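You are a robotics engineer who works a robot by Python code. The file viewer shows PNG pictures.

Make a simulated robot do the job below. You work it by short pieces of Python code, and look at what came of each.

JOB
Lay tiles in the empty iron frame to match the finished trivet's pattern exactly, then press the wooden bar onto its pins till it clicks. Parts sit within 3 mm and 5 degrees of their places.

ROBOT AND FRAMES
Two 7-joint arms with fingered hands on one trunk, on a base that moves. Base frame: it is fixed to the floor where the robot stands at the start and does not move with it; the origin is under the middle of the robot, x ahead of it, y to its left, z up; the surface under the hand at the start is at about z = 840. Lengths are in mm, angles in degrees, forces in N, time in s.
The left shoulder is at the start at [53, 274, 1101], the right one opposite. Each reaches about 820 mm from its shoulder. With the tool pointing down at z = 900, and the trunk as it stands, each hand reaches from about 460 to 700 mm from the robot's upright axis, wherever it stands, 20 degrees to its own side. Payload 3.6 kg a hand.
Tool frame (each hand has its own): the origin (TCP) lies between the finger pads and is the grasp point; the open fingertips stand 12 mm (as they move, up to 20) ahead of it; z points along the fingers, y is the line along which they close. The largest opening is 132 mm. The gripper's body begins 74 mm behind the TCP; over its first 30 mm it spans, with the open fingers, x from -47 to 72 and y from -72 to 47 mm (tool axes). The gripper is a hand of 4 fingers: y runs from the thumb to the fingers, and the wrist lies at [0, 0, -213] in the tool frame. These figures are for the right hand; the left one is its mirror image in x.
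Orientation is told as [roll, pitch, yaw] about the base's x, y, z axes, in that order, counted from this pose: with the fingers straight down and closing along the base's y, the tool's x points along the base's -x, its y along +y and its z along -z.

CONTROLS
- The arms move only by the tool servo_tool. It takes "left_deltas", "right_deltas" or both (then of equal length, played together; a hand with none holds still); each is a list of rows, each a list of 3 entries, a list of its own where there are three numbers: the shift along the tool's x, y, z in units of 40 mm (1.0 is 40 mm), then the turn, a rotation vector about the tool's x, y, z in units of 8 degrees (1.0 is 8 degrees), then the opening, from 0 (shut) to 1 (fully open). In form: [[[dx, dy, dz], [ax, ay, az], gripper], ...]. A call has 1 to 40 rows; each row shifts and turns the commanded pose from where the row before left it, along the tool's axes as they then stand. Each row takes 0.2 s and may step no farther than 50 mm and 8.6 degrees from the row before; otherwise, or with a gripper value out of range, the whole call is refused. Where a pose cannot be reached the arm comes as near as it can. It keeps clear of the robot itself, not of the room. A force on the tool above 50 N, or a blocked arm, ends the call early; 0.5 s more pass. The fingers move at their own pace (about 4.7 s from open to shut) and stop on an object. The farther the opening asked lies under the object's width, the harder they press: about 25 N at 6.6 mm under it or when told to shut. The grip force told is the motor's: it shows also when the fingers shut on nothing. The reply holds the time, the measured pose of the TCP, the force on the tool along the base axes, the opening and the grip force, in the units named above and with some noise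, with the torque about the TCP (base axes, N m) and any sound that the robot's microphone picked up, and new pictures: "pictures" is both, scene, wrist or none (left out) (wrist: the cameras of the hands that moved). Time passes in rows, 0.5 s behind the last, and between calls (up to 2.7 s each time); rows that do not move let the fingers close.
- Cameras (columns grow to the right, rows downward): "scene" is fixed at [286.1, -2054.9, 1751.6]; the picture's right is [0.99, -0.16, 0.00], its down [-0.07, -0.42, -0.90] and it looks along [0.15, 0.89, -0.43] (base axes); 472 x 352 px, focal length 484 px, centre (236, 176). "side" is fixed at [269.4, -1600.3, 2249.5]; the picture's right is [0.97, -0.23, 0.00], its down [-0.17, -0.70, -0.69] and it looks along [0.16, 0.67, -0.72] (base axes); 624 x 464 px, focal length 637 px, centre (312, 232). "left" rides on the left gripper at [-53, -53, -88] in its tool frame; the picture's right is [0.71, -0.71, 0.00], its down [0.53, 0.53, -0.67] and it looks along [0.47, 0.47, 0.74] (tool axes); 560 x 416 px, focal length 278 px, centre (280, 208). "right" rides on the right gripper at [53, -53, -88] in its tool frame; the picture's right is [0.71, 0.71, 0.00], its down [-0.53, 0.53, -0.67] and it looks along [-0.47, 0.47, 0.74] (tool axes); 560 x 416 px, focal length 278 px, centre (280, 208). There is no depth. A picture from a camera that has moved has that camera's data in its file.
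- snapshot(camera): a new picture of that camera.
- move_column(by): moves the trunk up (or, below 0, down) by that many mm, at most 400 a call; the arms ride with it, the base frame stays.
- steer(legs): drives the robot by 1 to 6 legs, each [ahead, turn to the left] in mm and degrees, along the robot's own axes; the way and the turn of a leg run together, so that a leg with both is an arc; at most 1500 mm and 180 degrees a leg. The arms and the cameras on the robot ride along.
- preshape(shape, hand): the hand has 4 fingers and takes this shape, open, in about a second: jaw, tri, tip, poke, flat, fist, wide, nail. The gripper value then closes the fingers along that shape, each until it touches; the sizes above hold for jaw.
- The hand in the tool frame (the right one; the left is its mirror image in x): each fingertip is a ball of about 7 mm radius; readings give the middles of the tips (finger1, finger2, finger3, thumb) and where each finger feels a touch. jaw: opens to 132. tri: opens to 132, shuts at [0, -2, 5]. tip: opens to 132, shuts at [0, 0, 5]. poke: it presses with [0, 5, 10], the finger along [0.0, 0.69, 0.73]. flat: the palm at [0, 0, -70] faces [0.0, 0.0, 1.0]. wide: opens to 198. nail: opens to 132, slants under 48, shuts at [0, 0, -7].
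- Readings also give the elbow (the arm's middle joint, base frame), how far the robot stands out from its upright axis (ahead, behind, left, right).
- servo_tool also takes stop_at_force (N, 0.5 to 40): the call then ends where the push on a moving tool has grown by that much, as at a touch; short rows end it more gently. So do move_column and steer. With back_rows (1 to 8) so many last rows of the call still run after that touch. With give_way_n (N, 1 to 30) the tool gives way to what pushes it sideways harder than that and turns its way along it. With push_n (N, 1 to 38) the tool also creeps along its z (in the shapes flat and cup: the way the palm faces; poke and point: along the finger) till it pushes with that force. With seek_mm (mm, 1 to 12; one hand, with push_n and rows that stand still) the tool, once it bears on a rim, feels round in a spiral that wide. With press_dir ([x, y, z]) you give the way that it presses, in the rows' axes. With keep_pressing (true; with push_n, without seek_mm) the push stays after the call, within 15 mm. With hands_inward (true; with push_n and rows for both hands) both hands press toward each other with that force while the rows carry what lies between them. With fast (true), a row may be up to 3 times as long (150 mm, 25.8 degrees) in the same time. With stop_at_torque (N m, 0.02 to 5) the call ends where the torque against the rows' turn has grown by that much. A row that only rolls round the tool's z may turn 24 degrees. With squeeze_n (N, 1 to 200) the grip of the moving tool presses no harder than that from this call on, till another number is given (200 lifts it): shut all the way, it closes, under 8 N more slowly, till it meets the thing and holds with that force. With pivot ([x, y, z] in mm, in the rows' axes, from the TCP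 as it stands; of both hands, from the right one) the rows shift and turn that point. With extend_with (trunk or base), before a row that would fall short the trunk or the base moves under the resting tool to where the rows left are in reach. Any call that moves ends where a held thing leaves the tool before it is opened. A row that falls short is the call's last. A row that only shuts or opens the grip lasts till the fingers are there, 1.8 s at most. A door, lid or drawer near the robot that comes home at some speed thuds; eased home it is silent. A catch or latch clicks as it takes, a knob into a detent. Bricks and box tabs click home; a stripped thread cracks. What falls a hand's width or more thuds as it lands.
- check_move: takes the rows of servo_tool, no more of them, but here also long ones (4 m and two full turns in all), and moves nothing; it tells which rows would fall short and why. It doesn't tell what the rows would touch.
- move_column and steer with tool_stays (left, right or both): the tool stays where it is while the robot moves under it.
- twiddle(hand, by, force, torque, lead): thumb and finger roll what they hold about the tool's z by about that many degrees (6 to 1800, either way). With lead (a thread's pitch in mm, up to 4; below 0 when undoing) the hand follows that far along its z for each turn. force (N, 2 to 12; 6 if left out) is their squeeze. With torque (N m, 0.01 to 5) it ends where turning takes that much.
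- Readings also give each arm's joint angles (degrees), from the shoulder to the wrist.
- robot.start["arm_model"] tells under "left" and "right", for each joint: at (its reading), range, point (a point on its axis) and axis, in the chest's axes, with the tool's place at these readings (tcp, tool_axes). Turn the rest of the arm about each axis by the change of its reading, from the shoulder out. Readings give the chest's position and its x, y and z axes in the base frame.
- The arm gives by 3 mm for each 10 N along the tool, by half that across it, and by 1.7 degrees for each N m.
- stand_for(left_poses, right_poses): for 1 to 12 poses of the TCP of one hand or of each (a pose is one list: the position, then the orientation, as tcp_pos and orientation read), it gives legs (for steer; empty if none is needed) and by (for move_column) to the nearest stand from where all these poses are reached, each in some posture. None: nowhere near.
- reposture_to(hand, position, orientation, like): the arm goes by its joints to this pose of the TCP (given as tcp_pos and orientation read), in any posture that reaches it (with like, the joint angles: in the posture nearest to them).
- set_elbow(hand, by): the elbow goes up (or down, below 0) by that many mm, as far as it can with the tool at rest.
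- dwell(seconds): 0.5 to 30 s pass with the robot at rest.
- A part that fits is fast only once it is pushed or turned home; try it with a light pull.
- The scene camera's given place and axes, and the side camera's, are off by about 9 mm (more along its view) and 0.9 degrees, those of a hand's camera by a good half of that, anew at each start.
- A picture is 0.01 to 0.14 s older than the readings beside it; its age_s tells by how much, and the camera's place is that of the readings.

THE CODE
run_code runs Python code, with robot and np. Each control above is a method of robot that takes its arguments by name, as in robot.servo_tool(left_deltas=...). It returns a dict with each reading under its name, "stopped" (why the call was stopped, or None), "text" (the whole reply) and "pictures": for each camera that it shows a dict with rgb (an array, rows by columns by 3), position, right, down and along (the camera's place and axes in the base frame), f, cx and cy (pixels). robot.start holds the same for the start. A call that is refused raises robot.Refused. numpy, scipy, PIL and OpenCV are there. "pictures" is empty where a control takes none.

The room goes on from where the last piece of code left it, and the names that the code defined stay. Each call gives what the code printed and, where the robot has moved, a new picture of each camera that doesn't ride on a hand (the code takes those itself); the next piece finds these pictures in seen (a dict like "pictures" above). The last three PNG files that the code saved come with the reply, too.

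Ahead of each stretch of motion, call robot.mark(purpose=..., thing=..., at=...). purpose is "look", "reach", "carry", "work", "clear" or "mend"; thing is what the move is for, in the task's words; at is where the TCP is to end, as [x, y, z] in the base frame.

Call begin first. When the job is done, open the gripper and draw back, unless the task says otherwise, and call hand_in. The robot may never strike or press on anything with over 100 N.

Request:
begin()

```text
The code runs in /workdir/runs/start0.
t: 0.0
left_tcp_pos: [417.7, -35.8, 1117.5]
left_orientation: [0.1, 0.1, 0.0]
left_contact_force: [-0.1, -0.1, 0.3]
left_wrist_torque: [0.01, 0.0, 0.01]
left_finger_gap: 131.9
left_grasp_force: 0.1
left_shape: jaw
left_fingertips: [[-73.0, -0.4, 5.4], [0.0, 72.5, 5.8], [73.5, -0.3, 5.2], [0.0, -73.3, 5.4]]
left_joint angles: [116.7, 20.3, -60.2, 67.5, -72.6, 109.4, -11.8]
left_elbow: [333.3, 222.2, 1226.5]
right_tcp_pos: [341.8, -434.0, 1172.0]
right_orientation: [0.1, 0.0, 0.0]
right_contact_force: [-0.1, -0.1, 0.4]
right_wrist_torque: [-0.03, 0.02, 0.03]
right_finger_gap: 131.6
right_grasp_force: 0.0
right_shape: jaw
right_fingertips: [[72.7, 0.5, 5.0], [0.1, 72.4, 5.0], [-71.6, 0.5, 5.7], [-0.3, -72.6, 5.0]]
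right_joint angles: [141.9, 97.6, -103.0, 98.7, -58.0, 115.2, 121.3]
right_elbow: [108.7, -544.6, 1248.6]
trunk travel left (down, up): [-352.0, 324.0]
robot x, y, heading: [0.0, 1.0, -0.1]
stands out: [498.0, 250.0, 344.0, 617.0]
chest position: [14.4, -0.4, 1074.0]
chest axes: [[0.998, 0.0, -0.0624], [0.0, 1.0, 0.0001], [0.0624, -0.0001, 0.998]]
at 0 s; pictures: scene, side
```

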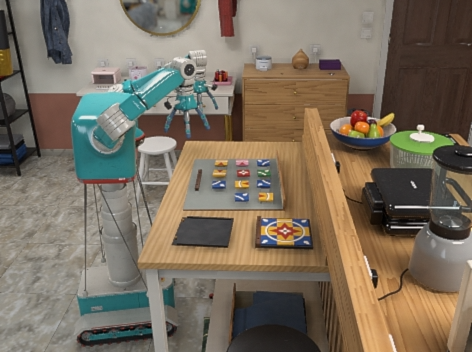

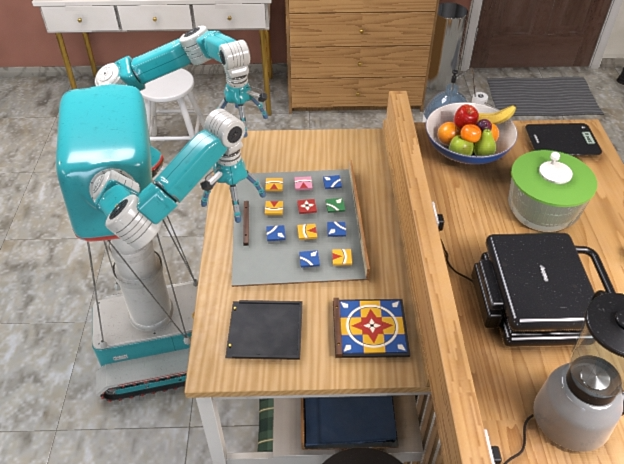

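```python
from PIL import Image
import cv2
print(robot.start.keys())
print(robot.start['arm_model'])
P={}
for c in ['scene','side','left','right']:
    r=robot.snapshot(camera=c)
    P[c]=r['pictures'][c]
    print(c,{k:v for k,v in P[c].items() if k!='rgb'})
def save(a,name,s=1,box=None):
    im=Image.fromarray(np.asarray(a).astype(np.uint8))
    if box: im=im.crop(box)
    im=im.resize((int(im.width*s),int(im.height*s)),Image.LANCZOS)
    im.save(name)
save(P['side']['rgb'],'a.png',5,(210,155,430,375))
save(P['left']['rgb'],'b.png',2)
save(P['right']['rgb'],'c.png',2)
```

```text
dict_keys(['stopped', 'text', 't', 'left_tcp_pos', 'left_orientation', 'left_contact_force', 'left_wrist_torque', 'left_finger_gap', 'left_grasp_force', 'left_shape', 'left_fingertips', 'left_joint angles', 'left_elbow', 'right_tcp_pos', 'right_orientation', 'right_contact_force', 'right_wrist_torque', 'right_finger_gap', 'right_grasp_force', 'right_shape', 'right_fingertips', 'right_joint angles', 'right_elbow', 'trunk travel left (down, up)', 'robot x, y, heading', 'stands out', 'chest position', 'chest axes', 'pictures', 'arm_model'])
{'left': {'at': [116.67, 20.26, -60.17, 67.54, -72.56, 109.42, -11.85], 'range': [[-66.0, 170.0], [-23.0, 147.0], [-147.0, 147.0], [2.0, 144.0], [-164.0, 164.0], [-115.0, 115.0], [-172.0, 172.0]], 'point': [[19.0, 214.6, 1.4], [37.0, 274.1, 29.3], [120.5, 266.5, 70.9], [310.0, 220.6, 173.5], [352.0, 144.1, 215.1], [385.8, -36.7, 282.5], [389.2, -36.7, 227.6]], 'axis': [[0.0002, -0.9554, -0.2955], [-0.4495, -0.264, 0.8534], [-0.892, 0.0813, -0.4447], [0.4138, -0.249, -0.8756], [-0.1727, 0.923, -0.344], [0.9768, 0.2055, 0.061], [-0.0623, 0.0001, 0.9981]], 'slides': [False, False, False, False, False, False, False], 'tcp': [399.0, -36.7, 70.0], 'tool_axes': [[-0.9981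, -0.0002, -0.0623], [-0.0002, 1.0, -0.0001], [0.0623, -0.0001, -0.9981]]}, 'right': {'at': [141.94, 97.61, -103.02, 98.66, -58.02, 115.22, 121.27], 'range': [[-66.0, 170.0], [-23.0, 147.0], [-147.0, 147.0], [2.0, 144.0], [-164.0, 164.0], [-115.0, 115.0], [-172.0, 172.0]], 'point': [[19.0, -214.5, 1.5], [31.4, -271.9, 35.8], [41.0, -356.5, 74.8], [85.7, -543.9, 181.6], [160.7, -525.2, 239.7], [306.7, -433.3, 332.5], [310.1, -433.3, 277.6]], 'axis': [[-0.0002, -0.9553, 0.2956], [0.7878, -0.1822, -0.5883], [0.1023, -0.9033, 0.4167], [-0.6307, 0.2651, 0.7294], [0.7451, 0.4695, 0.4737], [-0.518, 0.8548, -0.0324], [0.0625, 0.0001, -0.998]], 'slides': [False, False, False, False, False, False, False], 'tcp': [320.0, -433.2, 120.0], 'tool_axes': [[-0.998, 0.0, -0.0625], [0.0, 1.0, 0.0001], [0.0625, 0.0001, -0.998]]}}
scene {'position': array([  286.1, -2054.9,  1751.6]), 'right': array([ 0.9869, -0.1616,  0.    ]), 'down': array([-0.0691, -0.4218, -0.904 ]), 'along': array([ 0.1461,  0.8922, -0.4274]), 'f': 483.6, 'cx': 236.0, 'cy': 176.0, 'age_s': 0.025}
side {'position': array([  269.4, -1600.3,  2249.5]), 'right': array([ 0.9726, -0.2327,  0.    ]), 'down': array([-0.1681, -0.7027, -0.6914]), 'along': array([ 0.1609,  0.6724, -0.7225]), 'f': 637.4, 'cx': 312.0, 'cy': 232.0, 'age_s': 0.035}
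left {'position': array([ 469.7,  -90.7, 1204.8]), 'right': array([-7.068e-01, -7.074e-01,  7.000e-04]), 'down': array([-0.5255,  0.5257,  0.669 ]), 'along': array([-0.4735,  0.4725, -0.7433]), 'f': 278.1, 'cx': 280.0, 'cy': 208.0, 'age_s': 0.037}
right {'position': array([ 287.5, -486.4, 1261.3]), 'right': array([-7.056e-01,  7.086e-01, -6.000e-04]), 'down': array([0.5276, 0.5261, 0.667 ]), 'along': array([ 0.473 ,  0.4703, -0.7451]), 'f': 278.1, 'cx': 280.0, 'cy': 208.0, 'age_s': 0.043}
at 0 s; pictures: a.png, b.png, c.png
```

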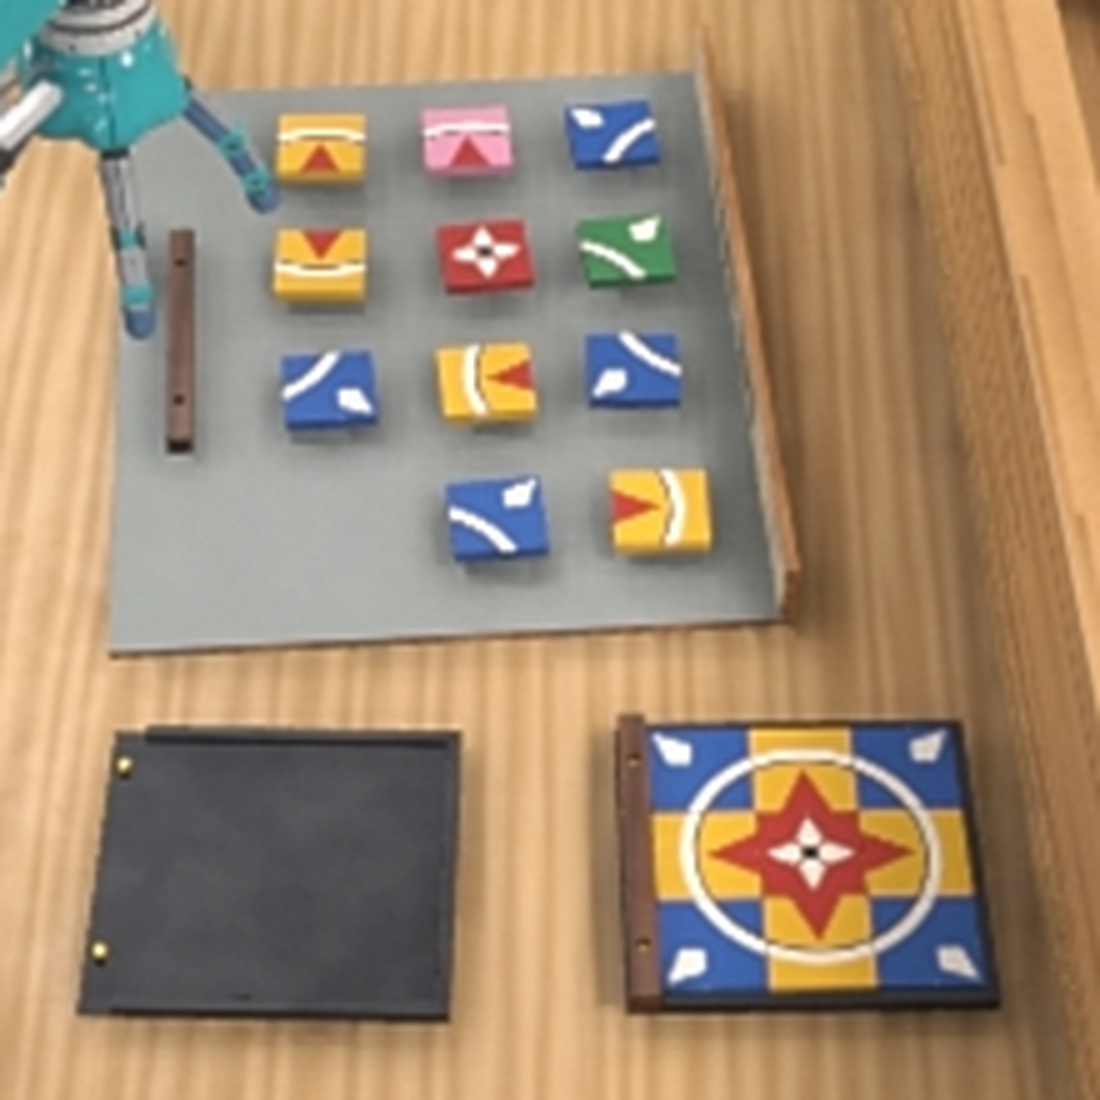

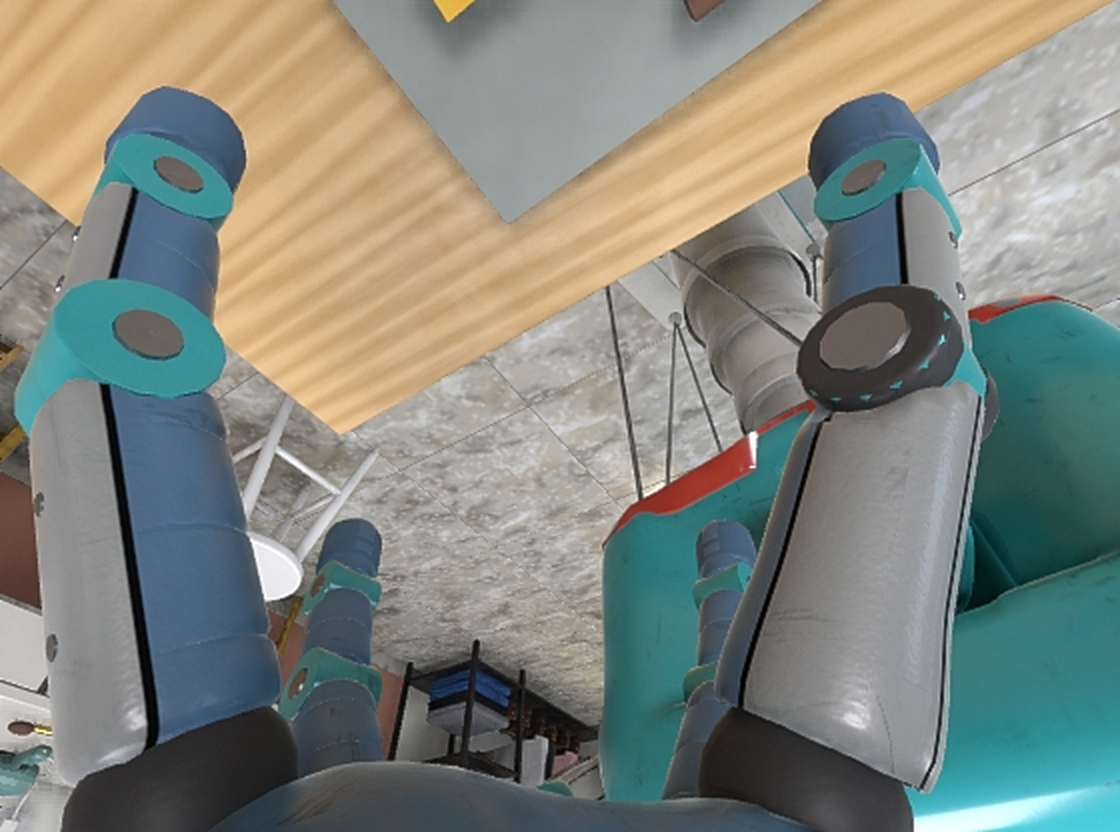

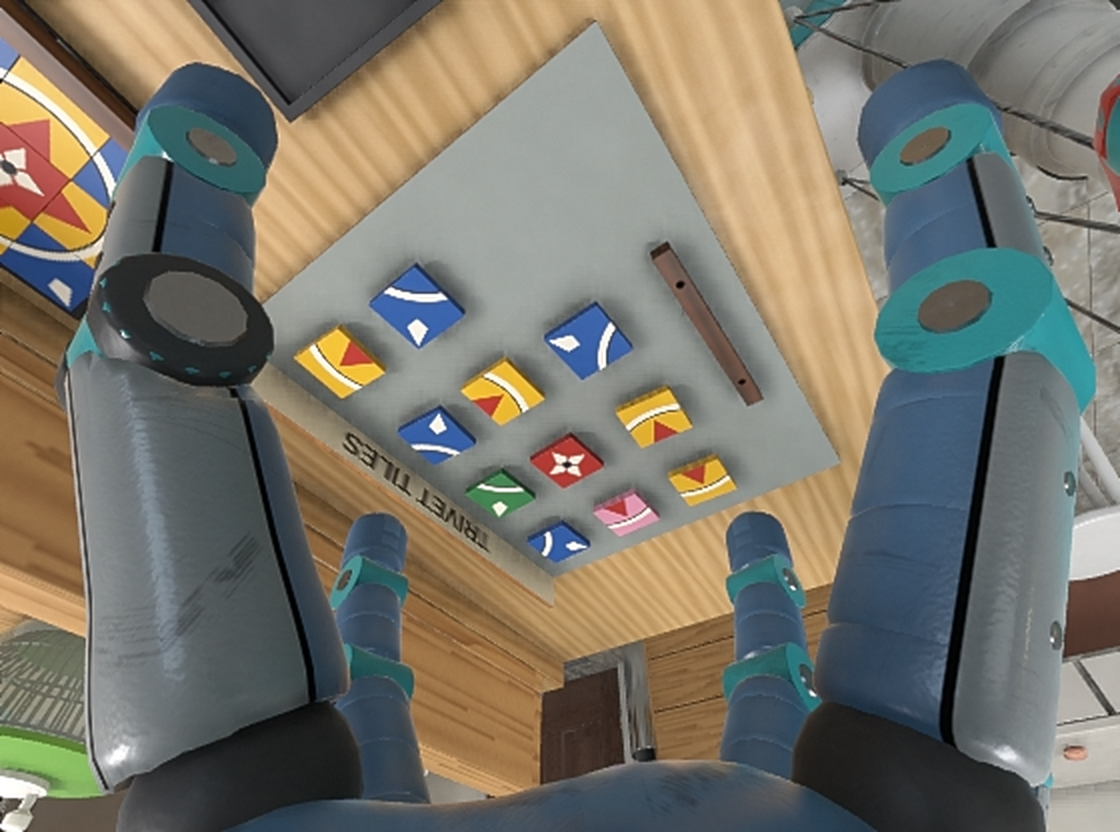

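```python
def avg(cam,n=6):
    L=[robot.snapshot(camera=cam)['pictures'][cam] for i in range(n)]
    p=dict(L[0])
    p['rgb']=np.mean([l['rgb'].astype(float) for l in L],0)
    for k in ['position','right','down','along']:
        p[k]=np.mean([np.array(l[k]) for l in L],0)
    return p
A0={c:avg(c,10) for c in ['scene','side','left','right']}
def ray(p,u,v):
    d=p['along']+p['right']*(u-p['cx'])/p['f']+p['down']*(v-p['cy'])/p['f']
    return d/np.linalg.norm(d)
def hit(p,u,v,z):
    d=ray(p,u,v); o=p['position']
    return o+d*(z-o[2])/d[2]
def proj(p,X):
    X=np.asarray(X,float)-p['position']
    return np.stack([p['cx']+p['f']*(X@p['right'])/(X@p['along']),p['cy']+p['f']*(X@p['down'])/(X@p['along'])],-1)
def tri(obs):
    A=np.zeros((3,3));b=np.zeros(3)
    for p,u,v in obs:
        d=ray(p,u,v);M=np.eye(3)-np.outer(d,d);A+=M;b+=M@p['position']
    X=np.linalg.solve(A,b)
    return X,[np.linalg.norm(np.cross(X-p['position'],ray(p,u,v))) for p,u,v in obs]
np.set_printoptions(precision=2,suppress=True,linewidth=150)
save(A0['side']['rgb'],'a.png',6,(215,285,425,375))
save(A0['scene']['rgb'],'b.png',7,(160,145,330,260))
save(A0['right']['rgb'],'c.png',4,(130,100,420,310))
S=A0['side']
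for n,(u,v) in dict(f1=(118,735),f2=(460,733),f3=(447,1018),f4=(78,1013),t1=(620,718),t2=(962,722),t3=(998,1000),t4=(630,1005),b1=(180,262),b2=(180,400),red=(485,252),tray1=(112,655),tray2=(790,620)).items():
    print(n,hit(S,210+u/5,155+v/5,845))
R=A0['right']
print(tri([(S,210+485/5,155+252/5),(R,567/2,464/2)]))
print(tri([(S,210+112/5,155+655/5),(R,594/2,20/2)]))
print(tri([(S,210+180/5,155+262/5),(R,742/2,381/2)]))
print(tri([(S,210+180/5,155+400/5),(R,680/2,285/2)]))
print(tri([(A0['left'],510/2,223/2),(R,838/2,464/2)]))
```

```text
f1 [ 309.52 -502.9   845.  ]
f2 [ 493.43 -545.48  845.  ]
f3 [ 446.28 -722.42  845.  ]
f4 [ 262.76 -675.45  845.  ]
t1 [ 582.03 -555.96  845.  ]
t2 [ 765.57 -602.74  845.  ]
t3 [ 724.57 -777.92  845.  ]
t4 [ 539.51 -736.73  845.  ]
b1 [ 403.99 -139.69  845.  ]
b2 [ 384.35 -258.82  845.  ]
red [ 593.95 -175.75  845.  ]
tray1 [ 314.71 -446.01  845.  ]
tray2 [ 694.22 -510.56  845.  ]
(array([ 595.69, -169.94,  842.66]), [np.float64(2.5383147992886363), np.float64(2.538314799288519)])
(array([ 310.76, -437.67,  834.56]), [np.float64(4.286983442846432), np.float64(4.286983442846512)])
(array([ 407.52, -101.9 ,  808.76]), [np.float64(0.08734728226383867), np.float64(0.08734728226383957)])
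(array([ 383.33, -247.44,  831.52]), [np.float64(2.324920672753676), np.float64(2.3249206727535396)])
(array([386.88,  38.69, 846.66]), [np.float64(0.8133545679451405), np.float64(0.8133545679450573)])
at 0 s; pictures: a.png, b.png, c.png
```

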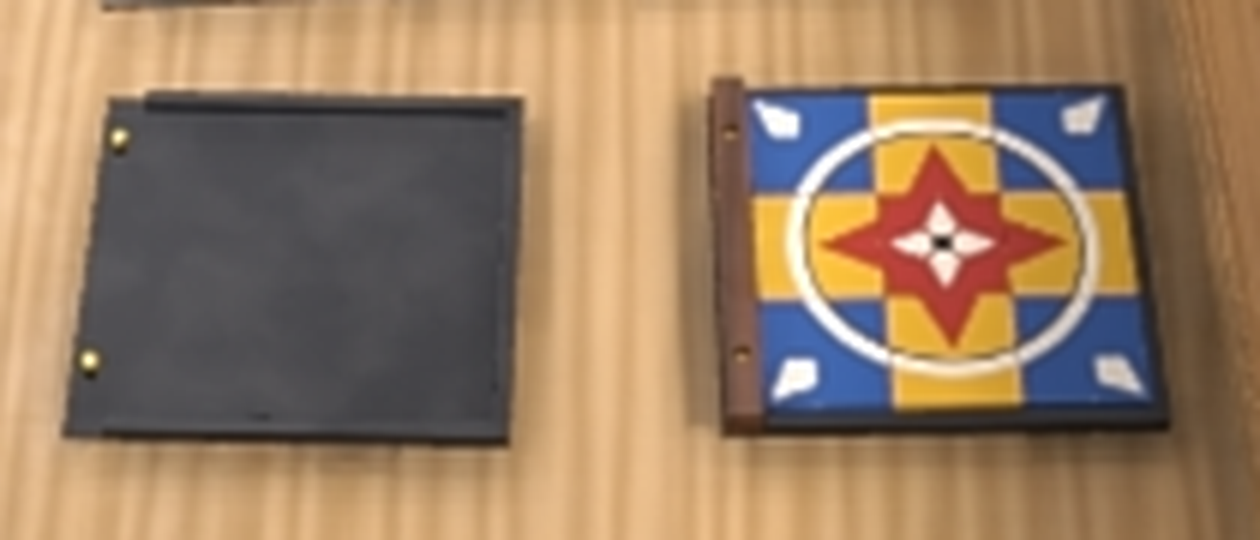

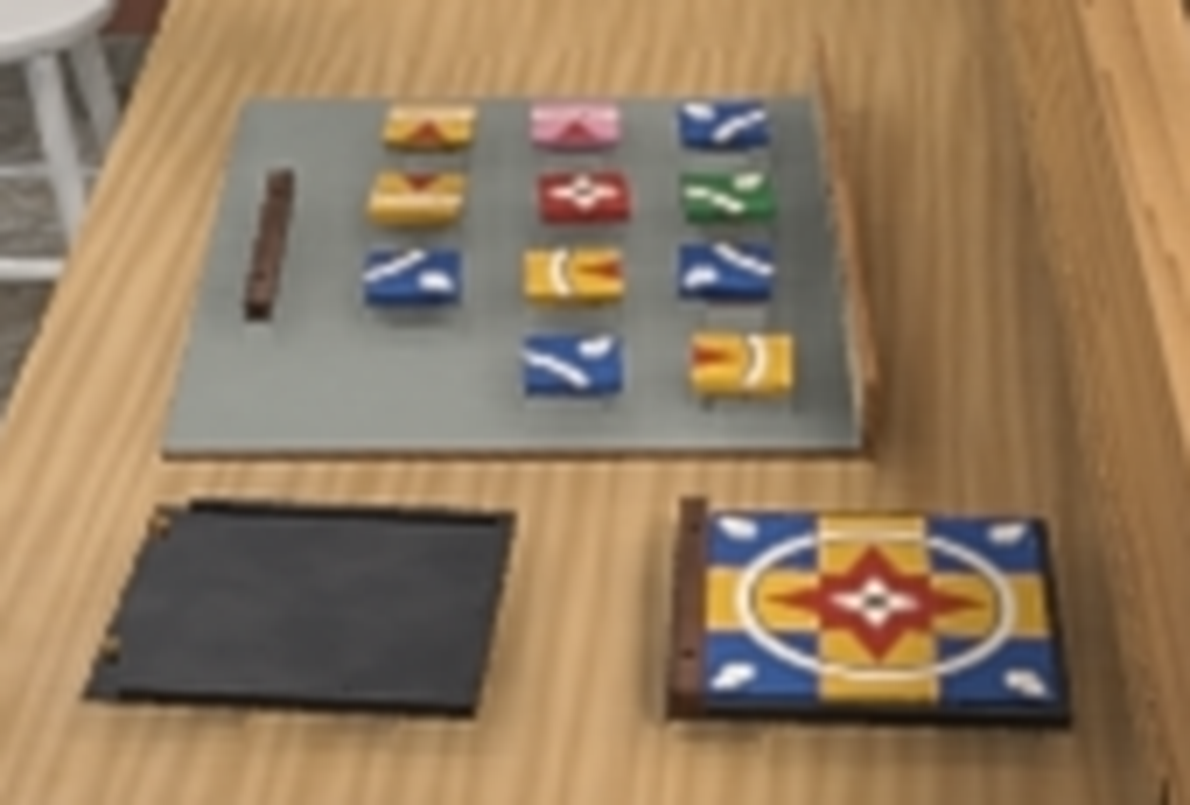

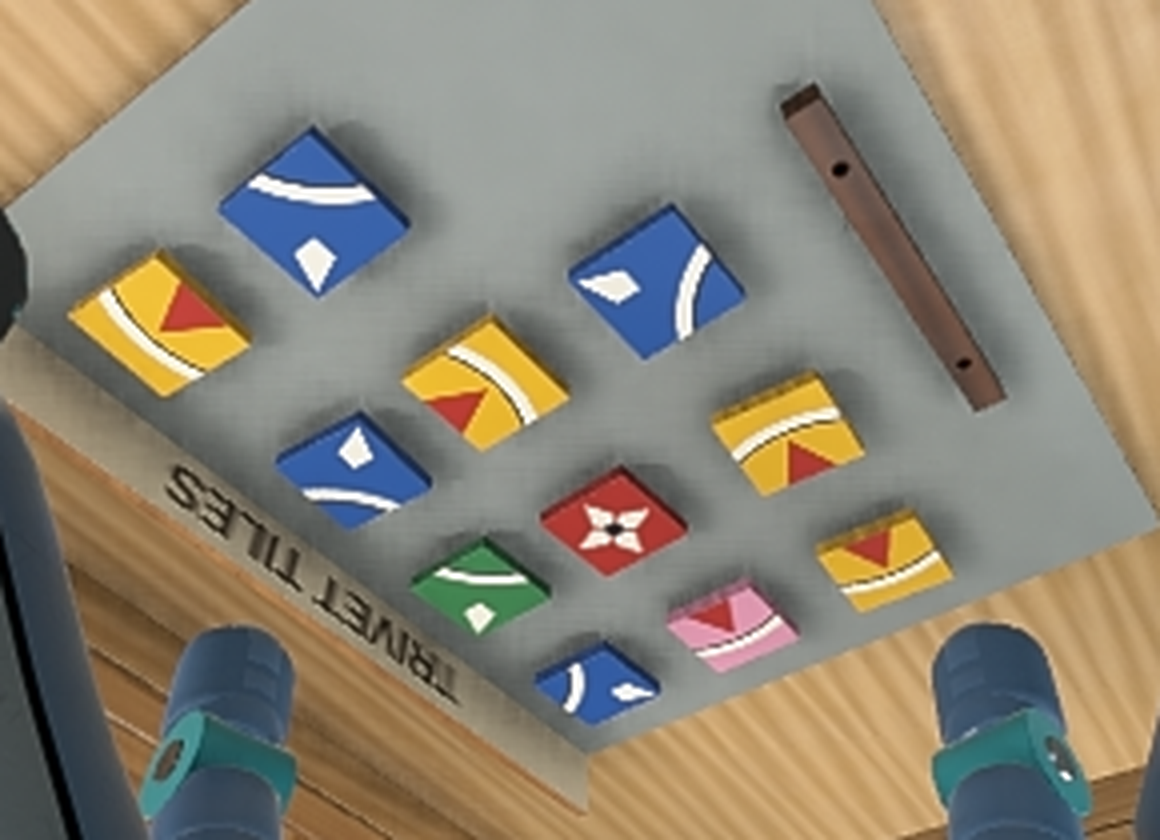

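```python
Sc=A0['scene']
print('table',hit(S,187,391,835),hit(S,212,190,835),hit(S,430,391,835),hit(A0['left'],343/2,435/2,835))
print('legs',hit(Sc,155,290,750),hit(Sc,180,325,50),hit(Sc,78,335,50),hit(Sc,172,285,230),hit(Sc,80,297,230))
tiles_px={'B4':[(220,210),(313,137),(409,229),(318,298)],'Y4':[(68,316),(152,259),(248,348),(165,399)],'B2':[(568,279),(672,213),(746,298),(645,360)],
'Y3':[(402,383),(490,324),(569,401),(482,452)],'B3':[(276,466),(357,420),(432,487),(352,531)],'Y2':[(711,428),(812,382),(864,455),(767,496)],
'R':[(541,523),(620,475),(688,531),(608,576)],'Y1':[(816,553),(912,518),(953,576),(862,612)],'B1':[(536,686),(603,649),(660,692),(588,726)]}
T0={}
for k,c in tiles_px.items():
    X=np.array([hit(R,130+u/4,100+v/4,852) for u,v in c])
    e=np.roll(X,-1,0)-X
    ang=(np.degrees(np.arctan2(e[:,1],e[:,0]))+45)%90-45
    T0[k]=(X.mean(0),ang.mean())
    print(k,X.mean(0),np.linalg.norm(e,axis=1),ang,ang.mean())
save(A0['scene']['rgb'],'a.png',4,(50,150,350,352))
save(A0['side']['rgb'],'b.png',3,(50,200,450,464))
for yaw in [-100,-10,80]:
    poses=[[*T0[k][0][:2],850,0,0,yaw] for k in ['B1','Y4','Y1','B2']]+[[x,y,850,0,0,yaw] for x,y in [(320,-530),(285,-650),(430,-680),(395,-195)]]
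    print(yaw,robot.stand_for(right_poses=poses)['text'])
```

```text
table [ 155.97 -742.49  835.  ] [309.91 -22.25 835.  ] [ 742.  -882.7  835. ] [359.03 302.56 835.  ]
legs [ 230.6  -772.86  750.  ] [ 311.48 -172.45   50.  ] [-181.33 -161.46   50.  ] [285.9  -81.61 230.  ] [-155.17 -102.13  230.  ]
B4 [ 547.35 -397.61  852.  ] [55.67 53.98 57.04 55.85] [-8.52 -6.8  -6.62 -8.23] -7.542469763863092
Y4 [ 646.41 -414.03  852.  ] [55.21 57.78 55.78 58.02] [-11.76 -12.21 -11.52 -12.77] -12.062705107906465
B2 [ 469.24 -269.75  852.  ] [55.31 55.52 56.32 57.19] [-8.33 -6.24 -6.6  -7.29] -7.11407116872366
Y3 [ 567.48 -284.98  852.  ] [56.07 57.67 55.56 56.69] [-6.97 -7.7  -7.98 -7.18] -7.457840920024784
B3 [ 658.26 -295.16  852.  ] [55.24 56.08 56.95 57.48] [-10.88 -10.25  -9.47 -11.96] -10.641931397682459
Y2 [ 485.71 -157.12  852.  ] [54.5  57.26 54.38 57.31] [-12.68 -10.93 -12.63 -10.81] -11.762338035042113
R [ 590.46 -174.35  852.  ] [54.79 55.78 56.33 55.91] [-4.62 -3.58 -4.49 -5.16] -4.4625456582501
Y1 [506.19 -46.04 852.  ] [54.81 56.38 55.67 60.5 ] [-14.84 -11.01 -10.56 -11.93] -12.084795478003027
B1 [700.95 -77.97 852.  ] [55.87 56.36 58.67 54.08] [-3.12 -5.85 -5.56 -8.89] -5.8557620065948885
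-100 legs: [[75.0, 0.0], [0.0, 15.0]]
by: 0.0
-10 legs: [[75.0, 0.0], [0.0, 15.0]]
by: 0.0
80 legs: [[75.0, 0.0], [0.0, 15.0]]
by: 0.0
at 0 s; pictures: scene, side, a.png, b.png
```

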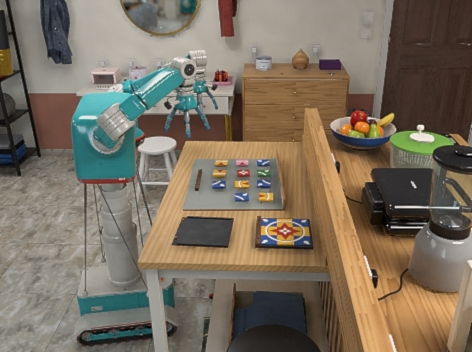

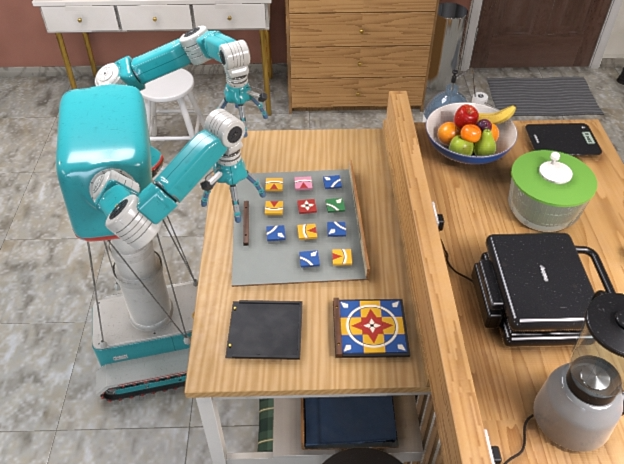

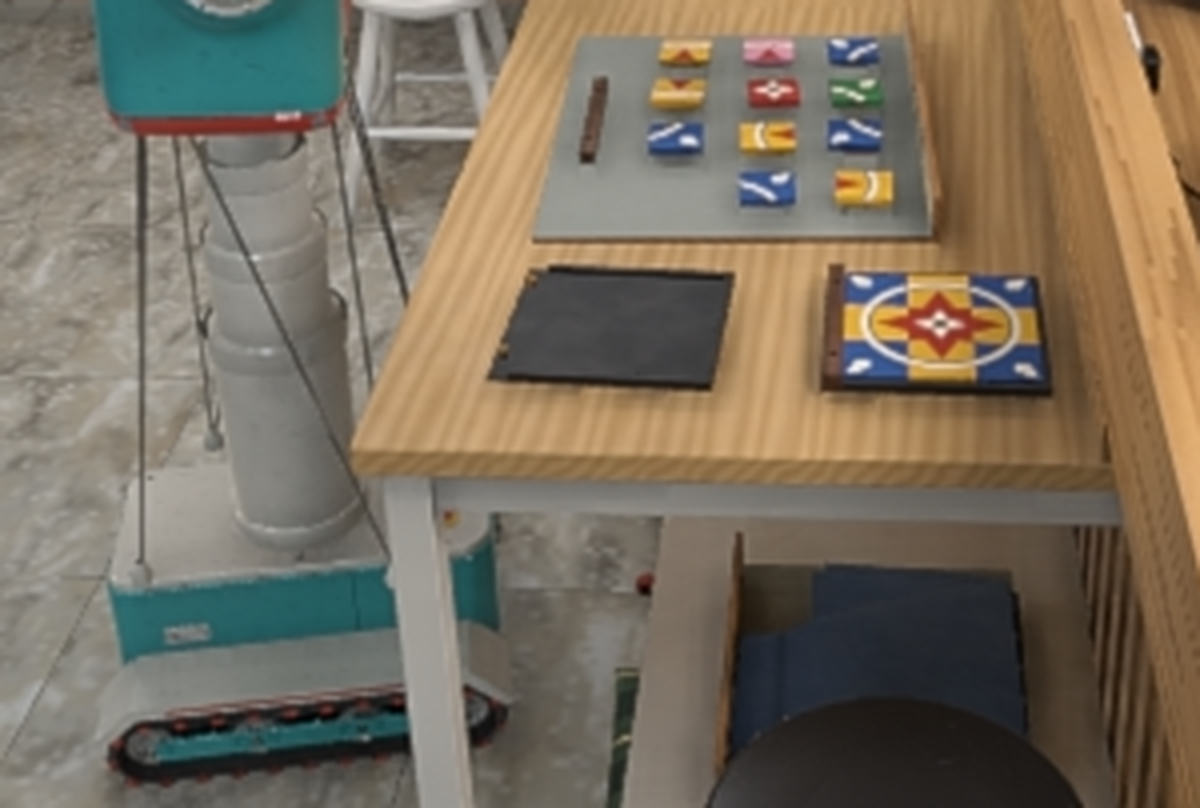

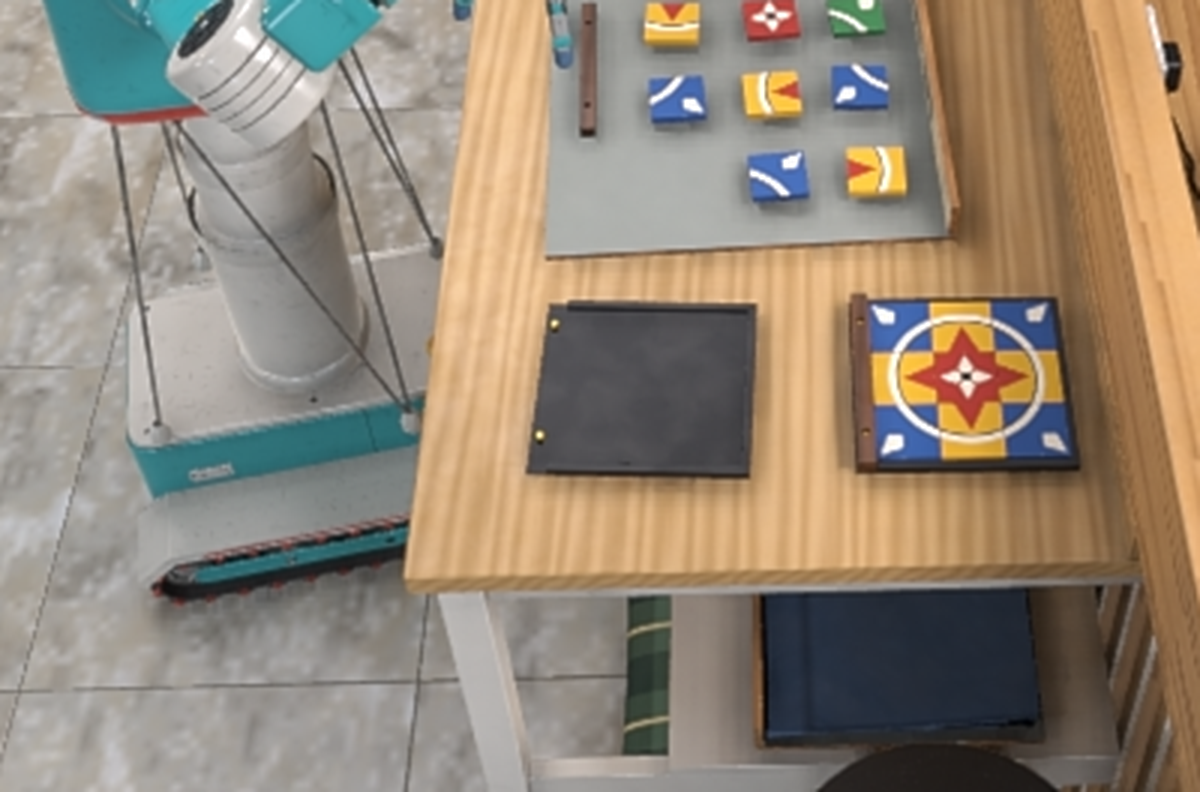

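```python
from scipy.spatial.transform import Rotation as Rot, Slerp
R0=np.diag([-1.,1,-1])
def o2R(o): return Rot.from_euler('xyz',o,degrees=True).as_matrix()@R0
def R2o(Rm): return Rot.from_matrix(Rm@R0).as_euler('xyz',degrees=True)
def rows_from(p,Rm,seq):
    rows=[];p=np.array(p,float)
    for q,Q,g in seq:
        q=np.array(q,float)
        d=Rm.T@(q-p)/40; a=Rot.from_matrix(Rm.T@Q).as_rotvec(degrees=True)/8
        rows.append([d.tolist(),a.tolist(),float(g)]);p=q;Rm=Q
    return rows
st=robot.start
p0=np.array(st['right_tcp_pos']);Rr0=o2R(st['right_orientation'])
for yaw in [80,-100]:
  for k,xy in [(k,T0[k][0][:2]) for k in ['B4','Y4','B3','B1','Y1']]+[('f',(320,-530)),('f',(285,-650)),('f',(430,-680)),('bar',(395,-195))]:
    r=robot.check_move(right_deltas=rows_from(p0,Rr0,[([*xy,950],o2R([0,0,yaw]),0.6),([*xy,850],o2R([0,0,yaw]),0.6)]))
    print(yaw,k,xy,r['text'].replace('\n',' | '))
print(r.keys())
```

```text
80 B4 [ 547.35 -397.61] every row is in reach | right fingertips at the last pose, as now bent (base frame): [[534.0, -468.0, 847.0], [475.0, -385.0, 847.0], [559.0, -327.0, 846.0], [618.0, -410.0, 847.0]]
80 Y4 [ 646.41 -414.03] right hand would fall short: row 1, 2 (row 1: the arm is stretched; short by 11.0 mm and 2.0 degrees; the last pose is in reach with the trunk moved by -50.0 mm; with extend_with the robot looks for a place from which the rows are in reach) | right fingertips at the last pose, as now bent (base frame): [[633.0, -485.0, 847.0], [574.0, -401.0, 847.0], [658.0, -343.0, 847.0], [717.0, -426.0, 847.0]]
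80 B3 [ 658.26 -295.16] right hand would fall short: row 1 (row 1: the arm is stretched; short by 6.0 mm and 1.0 degrees; another posture of the arm reaches the last pose; with extend_with the robot looks for a place from which the rows are in reach) | right fingertips at the last pose, as now bent (base frame): [[645.0, -366.0, 847.0], [586.0, -282.0, 846.0], [670.0, -224.0, 846.0], [729.0, -308.0, 847.0]]
80 B1 [700.95 -77.97] right hand would fall short: row 1, 2 (row 1: the arm is stretched; short by 103.0 mm and 14.0 degrees; no clear posture reaches the last pose from here; it does with the base 200.0 mm ahead and 0.0 to the left; with extend_with the robot looks for a place from which the rows are in reach) | right fingertips at the last pose, as now bent (base frame): [[687.0, -149.0, 846.0], [629.0, -65.0, 846.0], [712.0, -7.0, 846.0], [772.0, -90.0, 846.0]]
80 Y1 [506.19 -46.04] right hand would fall short: row 1, 2 (row 1: the arm would meet the other arm; short by 125.0 mm and 21.0 degrees; another posture of the arm reaches the last pose; with extend_with the robot looks for a place from which the rows are in reach) | right fingertips at the last pose, as now bent (base frame): [[493.0, -117.0, 846.0], [434.0, -33.0, 846.0], [518.0, 25.0, 846.0], [577.0, -58.0, 846.0]]
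80 f (320, -530) every row is in reach | right fingertips at the last pose, as now bent (base frame): [[306.0, -601.0, 847.0], [248.0, -517.0, 847.0], [331.0, -459.0, 847.0], [391.0, -542.0, 847.0]]
80 f (285, -650) every row is in reach | right fingertips at the last pose, as now bent (base frame): [[271.0, -721.0, 847.0], [213.0, -637.0, 847.0], [296.0, -579.0, 847.0], [356.0, -662.0, 847.0]]
80 f (430, -680) every row is in reach | right fingertips at the last pose, as now bent (base frame): [[416.0, -751.0, 847.0], [358.0, -667.0, 847.0], [441.0, -609.0, 847.0], [501.0, -692.0, 847.0]]
80 bar (395, -195) every row is in reach | right fingertips at the last pose, as now bent (base frame): [[381.0, -266.0, 846.0], [323.0, -182.0, 846.0], [406.0, -124.0, 846.0], [466.0, -207.0, 846.0]]
-100 B4 [ 547.35 -397.61] right hand would fall short: row 1, 2 (row 1: joint 3, 7 at its end (1 is at the shoulder); short by 96.0 mm and 32.0 degrees; another posture of the arm reaches the last pose; with extend_with the robot looks for a place from which the rows are in reach) | right fingertips at the last pose, as now bent (base frame): [[559.0, -327.0, 846.0], [617.0, -410.0, 847.0], [534.0, -468.0, 847.0], [474.0, -385.0, 847.0]]
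-100 Y4 [ 646.41 -414.03] right hand would fall short: row 1, 2 (row 1: joint 3, 7 at its end (1 is at the shoulder); short by 41.0 mm and 11.0 degrees; the last pose is in reach with the trunk moved by -50.0 mm; with extend_with the robot looks for a place from which the rows are in reach) | right fingertips at the last pose, as now bent (base frame): [[658.0, -343.0, 847.0], [716.0, -426.0, 847.0], [633.0, -485.0, 847.0], [573.0, -401.0, 847.0]]
-100 B3 [ 658.26 -295.16] right hand would fall short: row 1, 2 (row 1: joint 3, 7 at its end (1 is at the shoulder); short by 102.0 mm and 26.0 degrees; another posture of the arm reaches the last pose; with extend_with the robot looks for a place from which the rows are in reach) | right fingertips at the last pose, as now bent (base frame): [[670.0, -224.0, 846.0], [728.0, -307.0, 847.0], [645.0, -366.0, 847.0], [585.0, -282.0, 846.0]]
-100 B1 [700.95 -77.97] right hand would fall short: row 1, 2 (row 1: joint 3, 7 at its end (1 is at the shoulder); short by 188.0 mm and 34.0 degrees; no clear posture reaches the last pose from here; it does with the base 200.0 mm ahead and 0.0 to the left; with extend_with the robot looks for a place from which the rows are in reach) | right fingertips at the last pose, as now bent (base frame): [[712.0, -7.0, 846.0], [771.0, -90.0, 846.0], [687.0, -149.0, 846.0], [628.0, -65.0, 846.0]]
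-100 Y1 [506.19 -46.04] right hand would fall short: row 1, 2 (row 1: joint 3, 7 at its end (1 is at the shoulder); short by 235.0 mm and 50.0 degrees; another posture of the arm reaches the last pose; with extend_with the robot looks for a place from which the rows are in reach) | right fingertips at the last pose, as now bent (base frame): [[518.0, 25.0, 846.0], [576.0, -58.0, 846.0], [493.0, -117.0, 846.0], [433.0, -33.0, 846.0]]
-100 f (320, -530) right hand would fall short: row 1, 2 (row 1: joint 7 at its end (1 is at the shoulder); short by 97.0 mm and 40.0 degrees; another posture of the arm reaches the last pose; with extend_with the robot looks for a place from which the rows are in reach) | right fingertips at the last pose, as now bent (base frame): [[331.0, -459.0, 847.0], [390.0, -542.0, 847.0], [306.0, -601.0, 847.0], [247.0, -517.0, 847.0]]
-100 f (285, -650) every row is in reach | right fingertips at the last pose, as now bent (base frame): [[296.0, -579.0, 847.0], [355.0, -662.0, 847.0], [271.0, -721.0, 847.0], [212.0, -637.0, 847.0]]
-100 f (430, -680) every row is in reach | right fingertips at the last pose, as now bent (base frame): [[441.0, -609.0, 847.0], [500.0, -692.0, 847.0], [416.0, -751.0, 847.0], [357.0, -667.0, 847.0]]
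-100 bar (395, -195) right hand would fall short: row 1, 2 (row 1: joint 3, 7 at its end (1 is at the shoulder); short by 179.0 mm and 54.0 degrees; another posture of the arm reaches the last pose; with extend_with the robot looks for a place from which the rows are in reach) | right fingertips at the last pose, as now bent (base frame): [[406.0, -124.0, 846.0], [465.0, -207.0, 846.0], [381.0, -266.0, 846.0], [322.0, -182.0, 846.0]]
dict_keys(['stopped', 'text', 'right hand would fall short', 'right fingertips at the last pose, as now bent (base frame)', 'pictures'])
at 0 s; pictures: scene, side
```

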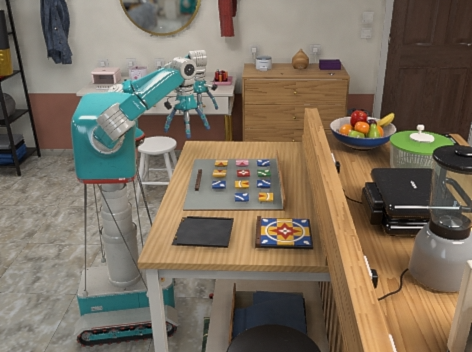

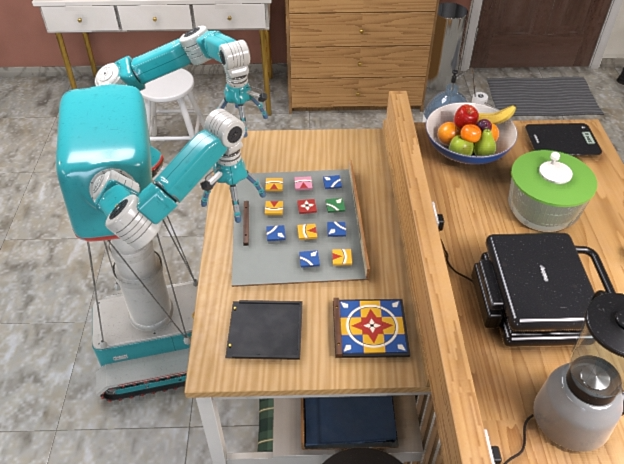

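```python
from scipy.optimize import least_squares
AM=st['arm_model']['right']
def fk(q,AM=AM):
    p=np.array(AM['tcp']);Rm=np.array(AM['tool_axes']).T
    for i in range(6,-1,-1):
        ax=np.array(AM['axis'][i]);ax/=np.linalg.norm(ax)
        Q=Rot.from_rotvec(ax*np.radians(q[i]-AM['at'][i])).as_matrix();c=np.array(AM['point'][i])
        p=c+Q@(p-c);Rm=Q@Rm
    return p,Rm
lo,hi=np.array(AM['range']).T
def ik(p,Rm,q0,w=0.02):
    mid=(lo+hi)/2;hw=(hi-lo)/2
    def f(q):
        a,B=fk(q)
        return np.r_[a-p,Rot.from_matrix(B@Rm.T).as_rotvec(degrees=True)*3,w*30*((q-mid)/hw)**4]
    s=least_squares(f,np.clip(q0,lo+1,hi-1),bounds=(lo,hi),max_nfev=60)
    return s.x,np.linalg.norm(s.fun[:6])
cp=np.array(st['chest position']);CA=np.array(st['chest axes']).T
pts=[('B1',701,-78,850,84),('B1',701,-78,920,84),('B1',701,-78,850,-6),('Y4',646,-414,850,78),('Y1',506,-46,850,78),('bar',395,-185,850,80),('bar',395,-185,920,80),('f',300,-520,850,75),('f',300,-520,920,75),('f',280,-590,850,75),('f',280,-590,920,75),('f',430,-690,850,75)]
for bx,by,th in [(75,0,15),(80,10,15),(90,16,20),(70,15,25),(100,10,10)]:
    Z=Rot.from_euler('z',th,degrees=True).as_matrix();c=Z@cp+[bx,by,0];C=Z@CA
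    print(bx,by,th)
    for n,x,y,z,yaw in pts:
        q,e=ik(C.T@(np.array([x,y,z])-c),C.T@o2R([0,0,yaw]),[100,60,-70,70,-60,90,40])
        print('  ',n,q.round(0),round(e,1),np.minimum(q-lo,hi-q).min().round(1))
```

```text
75 0 15
   B1 [ 93.  45. -93.  67. -76.  76.  59.] 0.0 38.7
   B1 [102.  47. -96.  67. -69.  81.  58.] 0.0 34.4
   B1 [  98.   45. -103.   67.  -68.   71.  147.] 0.0 24.6
   Y4 [ 72.  91. -82.  87. -78.  74.  37.] 0.0 41.1
   Y1 [ 96.  53. -92. 115. -85.  71. 107.] 0.0 28.8
   bar [ 37.  57. -28. 144. -96. 115. 106.] 15.8 0.0
   bar [ 50.  62. -24. 144. -77. 115. 113.] 14.7 0.0
   f [ 26. 147. -90. 134. -57.  28.   3.] 9.7 0.0
   f [ 60. 147. -90. 127. -67.  71.  17.] 46.0 0.0
   f [  8. 146. -91. 122.  -9.  24. -50.] 0.0 1.2
   f [ 11. 147. -90. 109. -11.  47. -48.] 39.2 0.0
   f [ 24. 124. -80.  82. -36.  52. -22.] 0.0 23.1
80 10 15
   B1 [ 93.  48. -92.  70. -76.  76.  60.] 0.0 39.0
   B1 [101.  50. -95.  70. -70.  81.  58.] 0.0 34.5
   B1 [  98.   47. -103.   70.  -68.   70.  148.] 0.0 23.8
   Y4 [ 71.  93. -81.  88. -78.  74.  36.] 0.0 41.3
   Y1 [ 96.  55. -92. 118. -86.  72. 107.] 0.0 26.4
   bar [ 35.  58. -26. 144. -94. 115. 104.] 20.5 0.0
   bar [ 48.  63. -22. 144. -76. 115. 112.] 19.3 0.0
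   f [ 22. 147. -90. 132. -49.  25.  -6.] 9.7 0.0
   f [ 56. 147. -90. 125. -64.  68.  12.] 48.2 0.0
   f [  7. 145. -92. 121.  -5.  25. -55.] 0.0 1.9
   f [ -1. 147. -90. 109.   7.  47. -66.] 35.2 0.0
   f [ 27. 123. -83.  80. -35.  52. -24.] 0.0 23.7
90 16 20
   B1 [ 90.  59. -91.  83. -79.  75.  66.] 0.0 40.1
   B1 [100.  61. -95.  83. -72.  79.  64.] 0.0 35.6
   B1 [  98.   58. -105.   83.  -71.   68.  154.] 0.0 17.9
   Y4 [ 55. 103. -69.  94. -76.  71.  35.] 0.0 43.7
   Y1 [ 93.  63. -91. 126. -88.  72. 113.] 0.0 18.1
   bar [ 25.  62. -17. 144. -89. 115. 103.] 41.4 0.0
   bar [ 39.  68. -12. 144. -70. 115. 111.] 40.5 0.0
   f [-10. 147. -90. 131.  39.  23. -96.] 10.2 0.0
   f [ -43.  147.  -90.  122.   60.   66. -119.] 51.1 0.0
   f [ -9. 142. -98. 119.  34.  30. -95.] 0.0 4.9
   f [ -45.  147.  -90.  115.   58.   61. -113.] 12.3 0.0
   f [ 17. 126. -92.  80. -16.  48. -40.] 0.0 20.6
70 15 25
   B1 [ 88.  66. -90.  84. -79.  75.  65.] 0.0 40.0
   B1 [ 98.  68. -94.  84. -73.  80.  64.] 0.0 35.0
   B1 [  95.   65. -102.   84.  -73.   69.  154.] 0.0 18.1
   Y4 [ 35. 108. -54.  92. -71.  68.  32.] 0.0 38.6
   Y1 [ 90.  70. -90. 128. -89.  73. 112.] 0.0 16.5
   bar [ 15.  64.  -6. 144. -89. 115. 100.] 42.1 0.0
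   bar [ 27.  73.  -0. 144. -69. 115. 108.] 40.7 0.0
   f [ -18.  147.  -92.  131.   52.   28. -107.] 0.0 0.2
   f [ -53.  147.  -90.  124.   65.   69. -121.] 33.7 0.0
   f [  -9.  139. -104.  116.   41.   34. -100.] 0.0 7.9
   f [ -34.  146.  -98.  116.   52.   54. -108.] 0.0 1.1
   f [ 11. 125. -98.  76.  -2.  49. -50.] 0.0 21.7
100 10 10
   B1 [ 95.  41. -93.  68. -76.  76.  60.] 0.0 39.0
   B1 [103.  43. -96.  68. -69.  80.  58.] 0.0 34.9
   B1 [ 100.   40. -104.   68.  -67.   70.  148.] 0.0 24.4
   Y4 [ 76.  87. -84.  88. -79.  74.  37.] 0.0 40.7
   Y1 [ 98.  48. -93. 116. -85.  71. 107.] 0.0 28.2
   bar [ 41.  54. -33. 144. -95. 115. 106.] 17.8 0.0
   bar [ 55.  58. -29. 144. -77. 115. 113.] 16.8 0.0
   f [ 34. 147. -90. 135. -66.  33.   8.] 2.2 0.0
   f [ 66. 147. -90. 129. -70.  73.  17.] 34.3 0.0
   f [ 21. 145. -91. 122. -35.  28. -29.] 0.0 1.9
   f [ 39. 147. -90. 113. -46.  57. -17.] 32.4 0.0
   f [ 30. 121. -77.  82. -45.  55. -17.] 0.0 25.9
at 0 s; pictures: none, as the robot has not moved
```

```python
AX=np.array(AM['axis']);AX/=np.linalg.norm(AX,axis=1)[:,None];PT=np.array(AM['point']);AT=np.array(AM['at'])
KX=[np.array([[0,-a[2],a[1]],[a[2],0,-a[0]],[-a[1],a[0],0]]) for a in AX];KX2=[k@k for k in KX]
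TC=np.array(AM['tcp']);TA=Rot.from_matrix(np.array(AM['tool_axes']).T).as_matrix()
def fkJ(q):
    Rm=np.eye(3);t=np.zeros(3);ax=np.zeros((7,3));pt=np.zeros((7,3))
    for i in range(7):
        ax[i]=Rm@AX[i];pt[i]=Rm@PT[i]+t
        a=np.radians(q[i]-AT[i]);Q=np.eye(3)+np.sin(a)*KX[i]+(1-np.cos(a))*KX2[i]
        t=t+Rm@(PT[i]-Q@PT[i]);Rm=Rm@Q
    p=Rm@TC+t
    J=np.vstack([np.cross(ax,p-pt).T*np.pi/180,ax.T*3])
    return p,Rm@TA,J,pt
def ik2(p,Rm,q0,n=60):
    q=np.array(q0,float)
    for it in range(n):
        a,B,J,_=fkJ(q);E=Rm@B.T
        e=np.r_[p-a,np.degrees(cv2.Rodrigues(E)[0].ravel())*3]
        Ji=J.T@np.linalg.inv(J@J.T+0.02*np.eye(6))
        g=np.exp(-(q-lo)/8)-np.exp(-(hi-q)/8);g[3]=0
        g=g/max(np.abs(g).max(),0.05)*(6 if it<n-20 else 1 if it<n-5 else 0)
        dq=Ji@e+(np.eye(7)-Ji@J)@g
        q+=dq*min(1,15/np.abs(dq).max())
    return q,np.linalg.norm(e)
pts=[('B1',701,-78,850,-6),('B1',701,-78,910,-6),('Y4',646,-414,850,78),('bar',395,-185,850,80),('bar',395,-185,900,80),('f1',365,-548,895,75),('f2',325,-555,850,-15),('f3',305,-590,850,75),('f3',305,-590,895,75),('fb',285,-587,860,75),('fb',285,-587,890,75)]
import time;t=time.time()
out=[]
for bx in [0,30,60,90]:
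  for th in [-5,0,5,10]:
    for dz in [0,60,120]:
        Z=Rot.from_euler('z',th,degrees=True).as_matrix();c=Z@cp+[bx,bx*np.radians(th)/2,dz];C=Z@CA
        m=[]
        for n,x,y,z,yaw in pts:
            q,e=ik2(C.T@(np.array([x,y,z])-c),C.T@o2R([0,0,yaw]),[80,80,-80,90,-70,70,130-yaw])
            m.append(np.minimum(q-lo,hi-q).min() if e<1 else -e)
        out.append((min(m),bx,th,dz,np.round(m)))
for o in sorted(out,key=lambda o:-o[0])[:25]: print(o)
print(time.time()-t)
```

```text
code6:23: RuntimeWarning: divide by zero encountered in scalar divide
  q+=dq*min(1,15/np.abs(dq).max())
(np.float64(7.297937700131968), 30, 10, 60, array([ 9., 23., 44., 10.,  7., 21., 21., 20., 13., 16., 11.]))
(np.float64(6.440754182877896), 60, 5, 60, array([20., 28., 44.,  9.,  6., 24., 24., 22., 16., 18., 13.]))
(np.float64(5.922428187984707), 60, 5, 0, array([28., 29., 39.,  6.,  6., 19., 16., 14.,  9., 10.,  6.]))
(np.float64(5.8133657594041495), 90, 0, 60, array([25., 32., 44.,  8.,  6., 24., 21., 24., 18., 20., 16.]))
(np.float64(5.257798243495557), 90, 0, 0, array([32., 31., 40.,  6.,  5., 23., 19., 17., 12., 12.,  9.]))
(np.float64(4.407829527316721), 60, 10, 120, array([35., 34., 52.,  9.,  4., 25., 27., 26., 19., 23., 18.]))
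(np.float64(3.874197131896807), 30, 10, 0, array([23., 24., 39.,  7.,  7., 16., 14., 11.,  7.,  7.,  4.]))
(np.float64(3.7798337164233544), 90, 5, 120, array([35., 32., 51.,  8.,  4., 25., 25., 28., 20., 24., 19.]))
(np.float64(1.1168571296914251), 60, 10, 60, array([34., 34., 46.,  4.,  1., 17., 18., 16.,  9., 13.,  8.]))
(np.float64(0.4268331915846204), 90, 5, 60, array([32., 32., 46.,  3.,  0., 20., 20., 18., 11., 14.,  9.]))
(np.float64(-0.14293378003776525), 90, 5, 0, array([32., 33., 40.,  0., -0., 14., 11.,  9.,  5.,  5.,  2.]))
(np.float64(-0.6085084049833256), 60, 10, 0, array([34., 35., 40.,  1.,  1., 11.,  9.,  7.,  2.,  3., -1.]))
(np.float64(-1.273353507208867), 90, 10, 120, array([27., 26., 54.,  4., -1., 21., 24., 25., 16., 21., 16.]))
(np.float64(-4.872220205596506), 90, 10, 60, array([26., 27., 48., -2., -5., 12., 14., 14.,  6., 10.,  5.]))
(np.float64(-5.458520812907892), 90, 10, 0, array([27., 29., 42., -5., -5.,  6.,  5.,  4., -2., -0., -5.]))
(np.float64(-6.1176613375746065), 90, 0, 120, array([-6., 25., 49., 13.,  9., 26., 26., 30., 26., 27., 24.]))
(np.float64(-9.279324598005768), 60, 5, 120, array([-9., 20., 49., 14., 10., 29., 28., 31., 24., 27., 22.]))
(np.float64(-11.351356718963686), 90, -5, 0, array([-11., -11.,  39.,  11.,  11.,  26.,  21.,  25.,  21.,  20.,  18.]))
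(np.float64(-12.522280933588608), 30, 10, 120, array([-13.,   9.,  49.,  15.,  10.,  29.,  30.,  29.,  22.,  25.,  20.]))
(np.float64(-14.73834166638381), 60, 0, 0, array([-15., -14.,  38.,  12.,  11.,  28.,  23.,  21.,  18.,  17.,  15.]))
(np.float64(-16.127318853564184), 90, -5, 60, array([-16., -11.,  43.,  14.,  11.,  26.,  23.,  27.,  26.,  24.,  23.]))
(np.float64(-17.658738993020332), 30, 5, 0, array([-18., -17.,  38.,  12.,  12.,  25.,  21.,  18.,  15.,  14.,  11.]))
(np.float64(-19.994750493118616), 60, 0, 60, array([-20., -15.,  42.,  14.,  12.,  29.,  25.,  28.,  23.,  24.,  20.]))
(np.float64(-20.94455734651687), 30, 5, 60, array([-21., -18.,  42.,  15.,  13.,  29.,  27.,  25.,  20.,  21.,  18.]))
(np.float64(-21.413750188325935), 0, 10, 0, array([-21., -21.,  37.,  13.,  13.,  21.,  18.,  16.,  12.,  12.,   9.]))
5.225889205932617
at 0 s; pictures: none, as the robot has not moved
```

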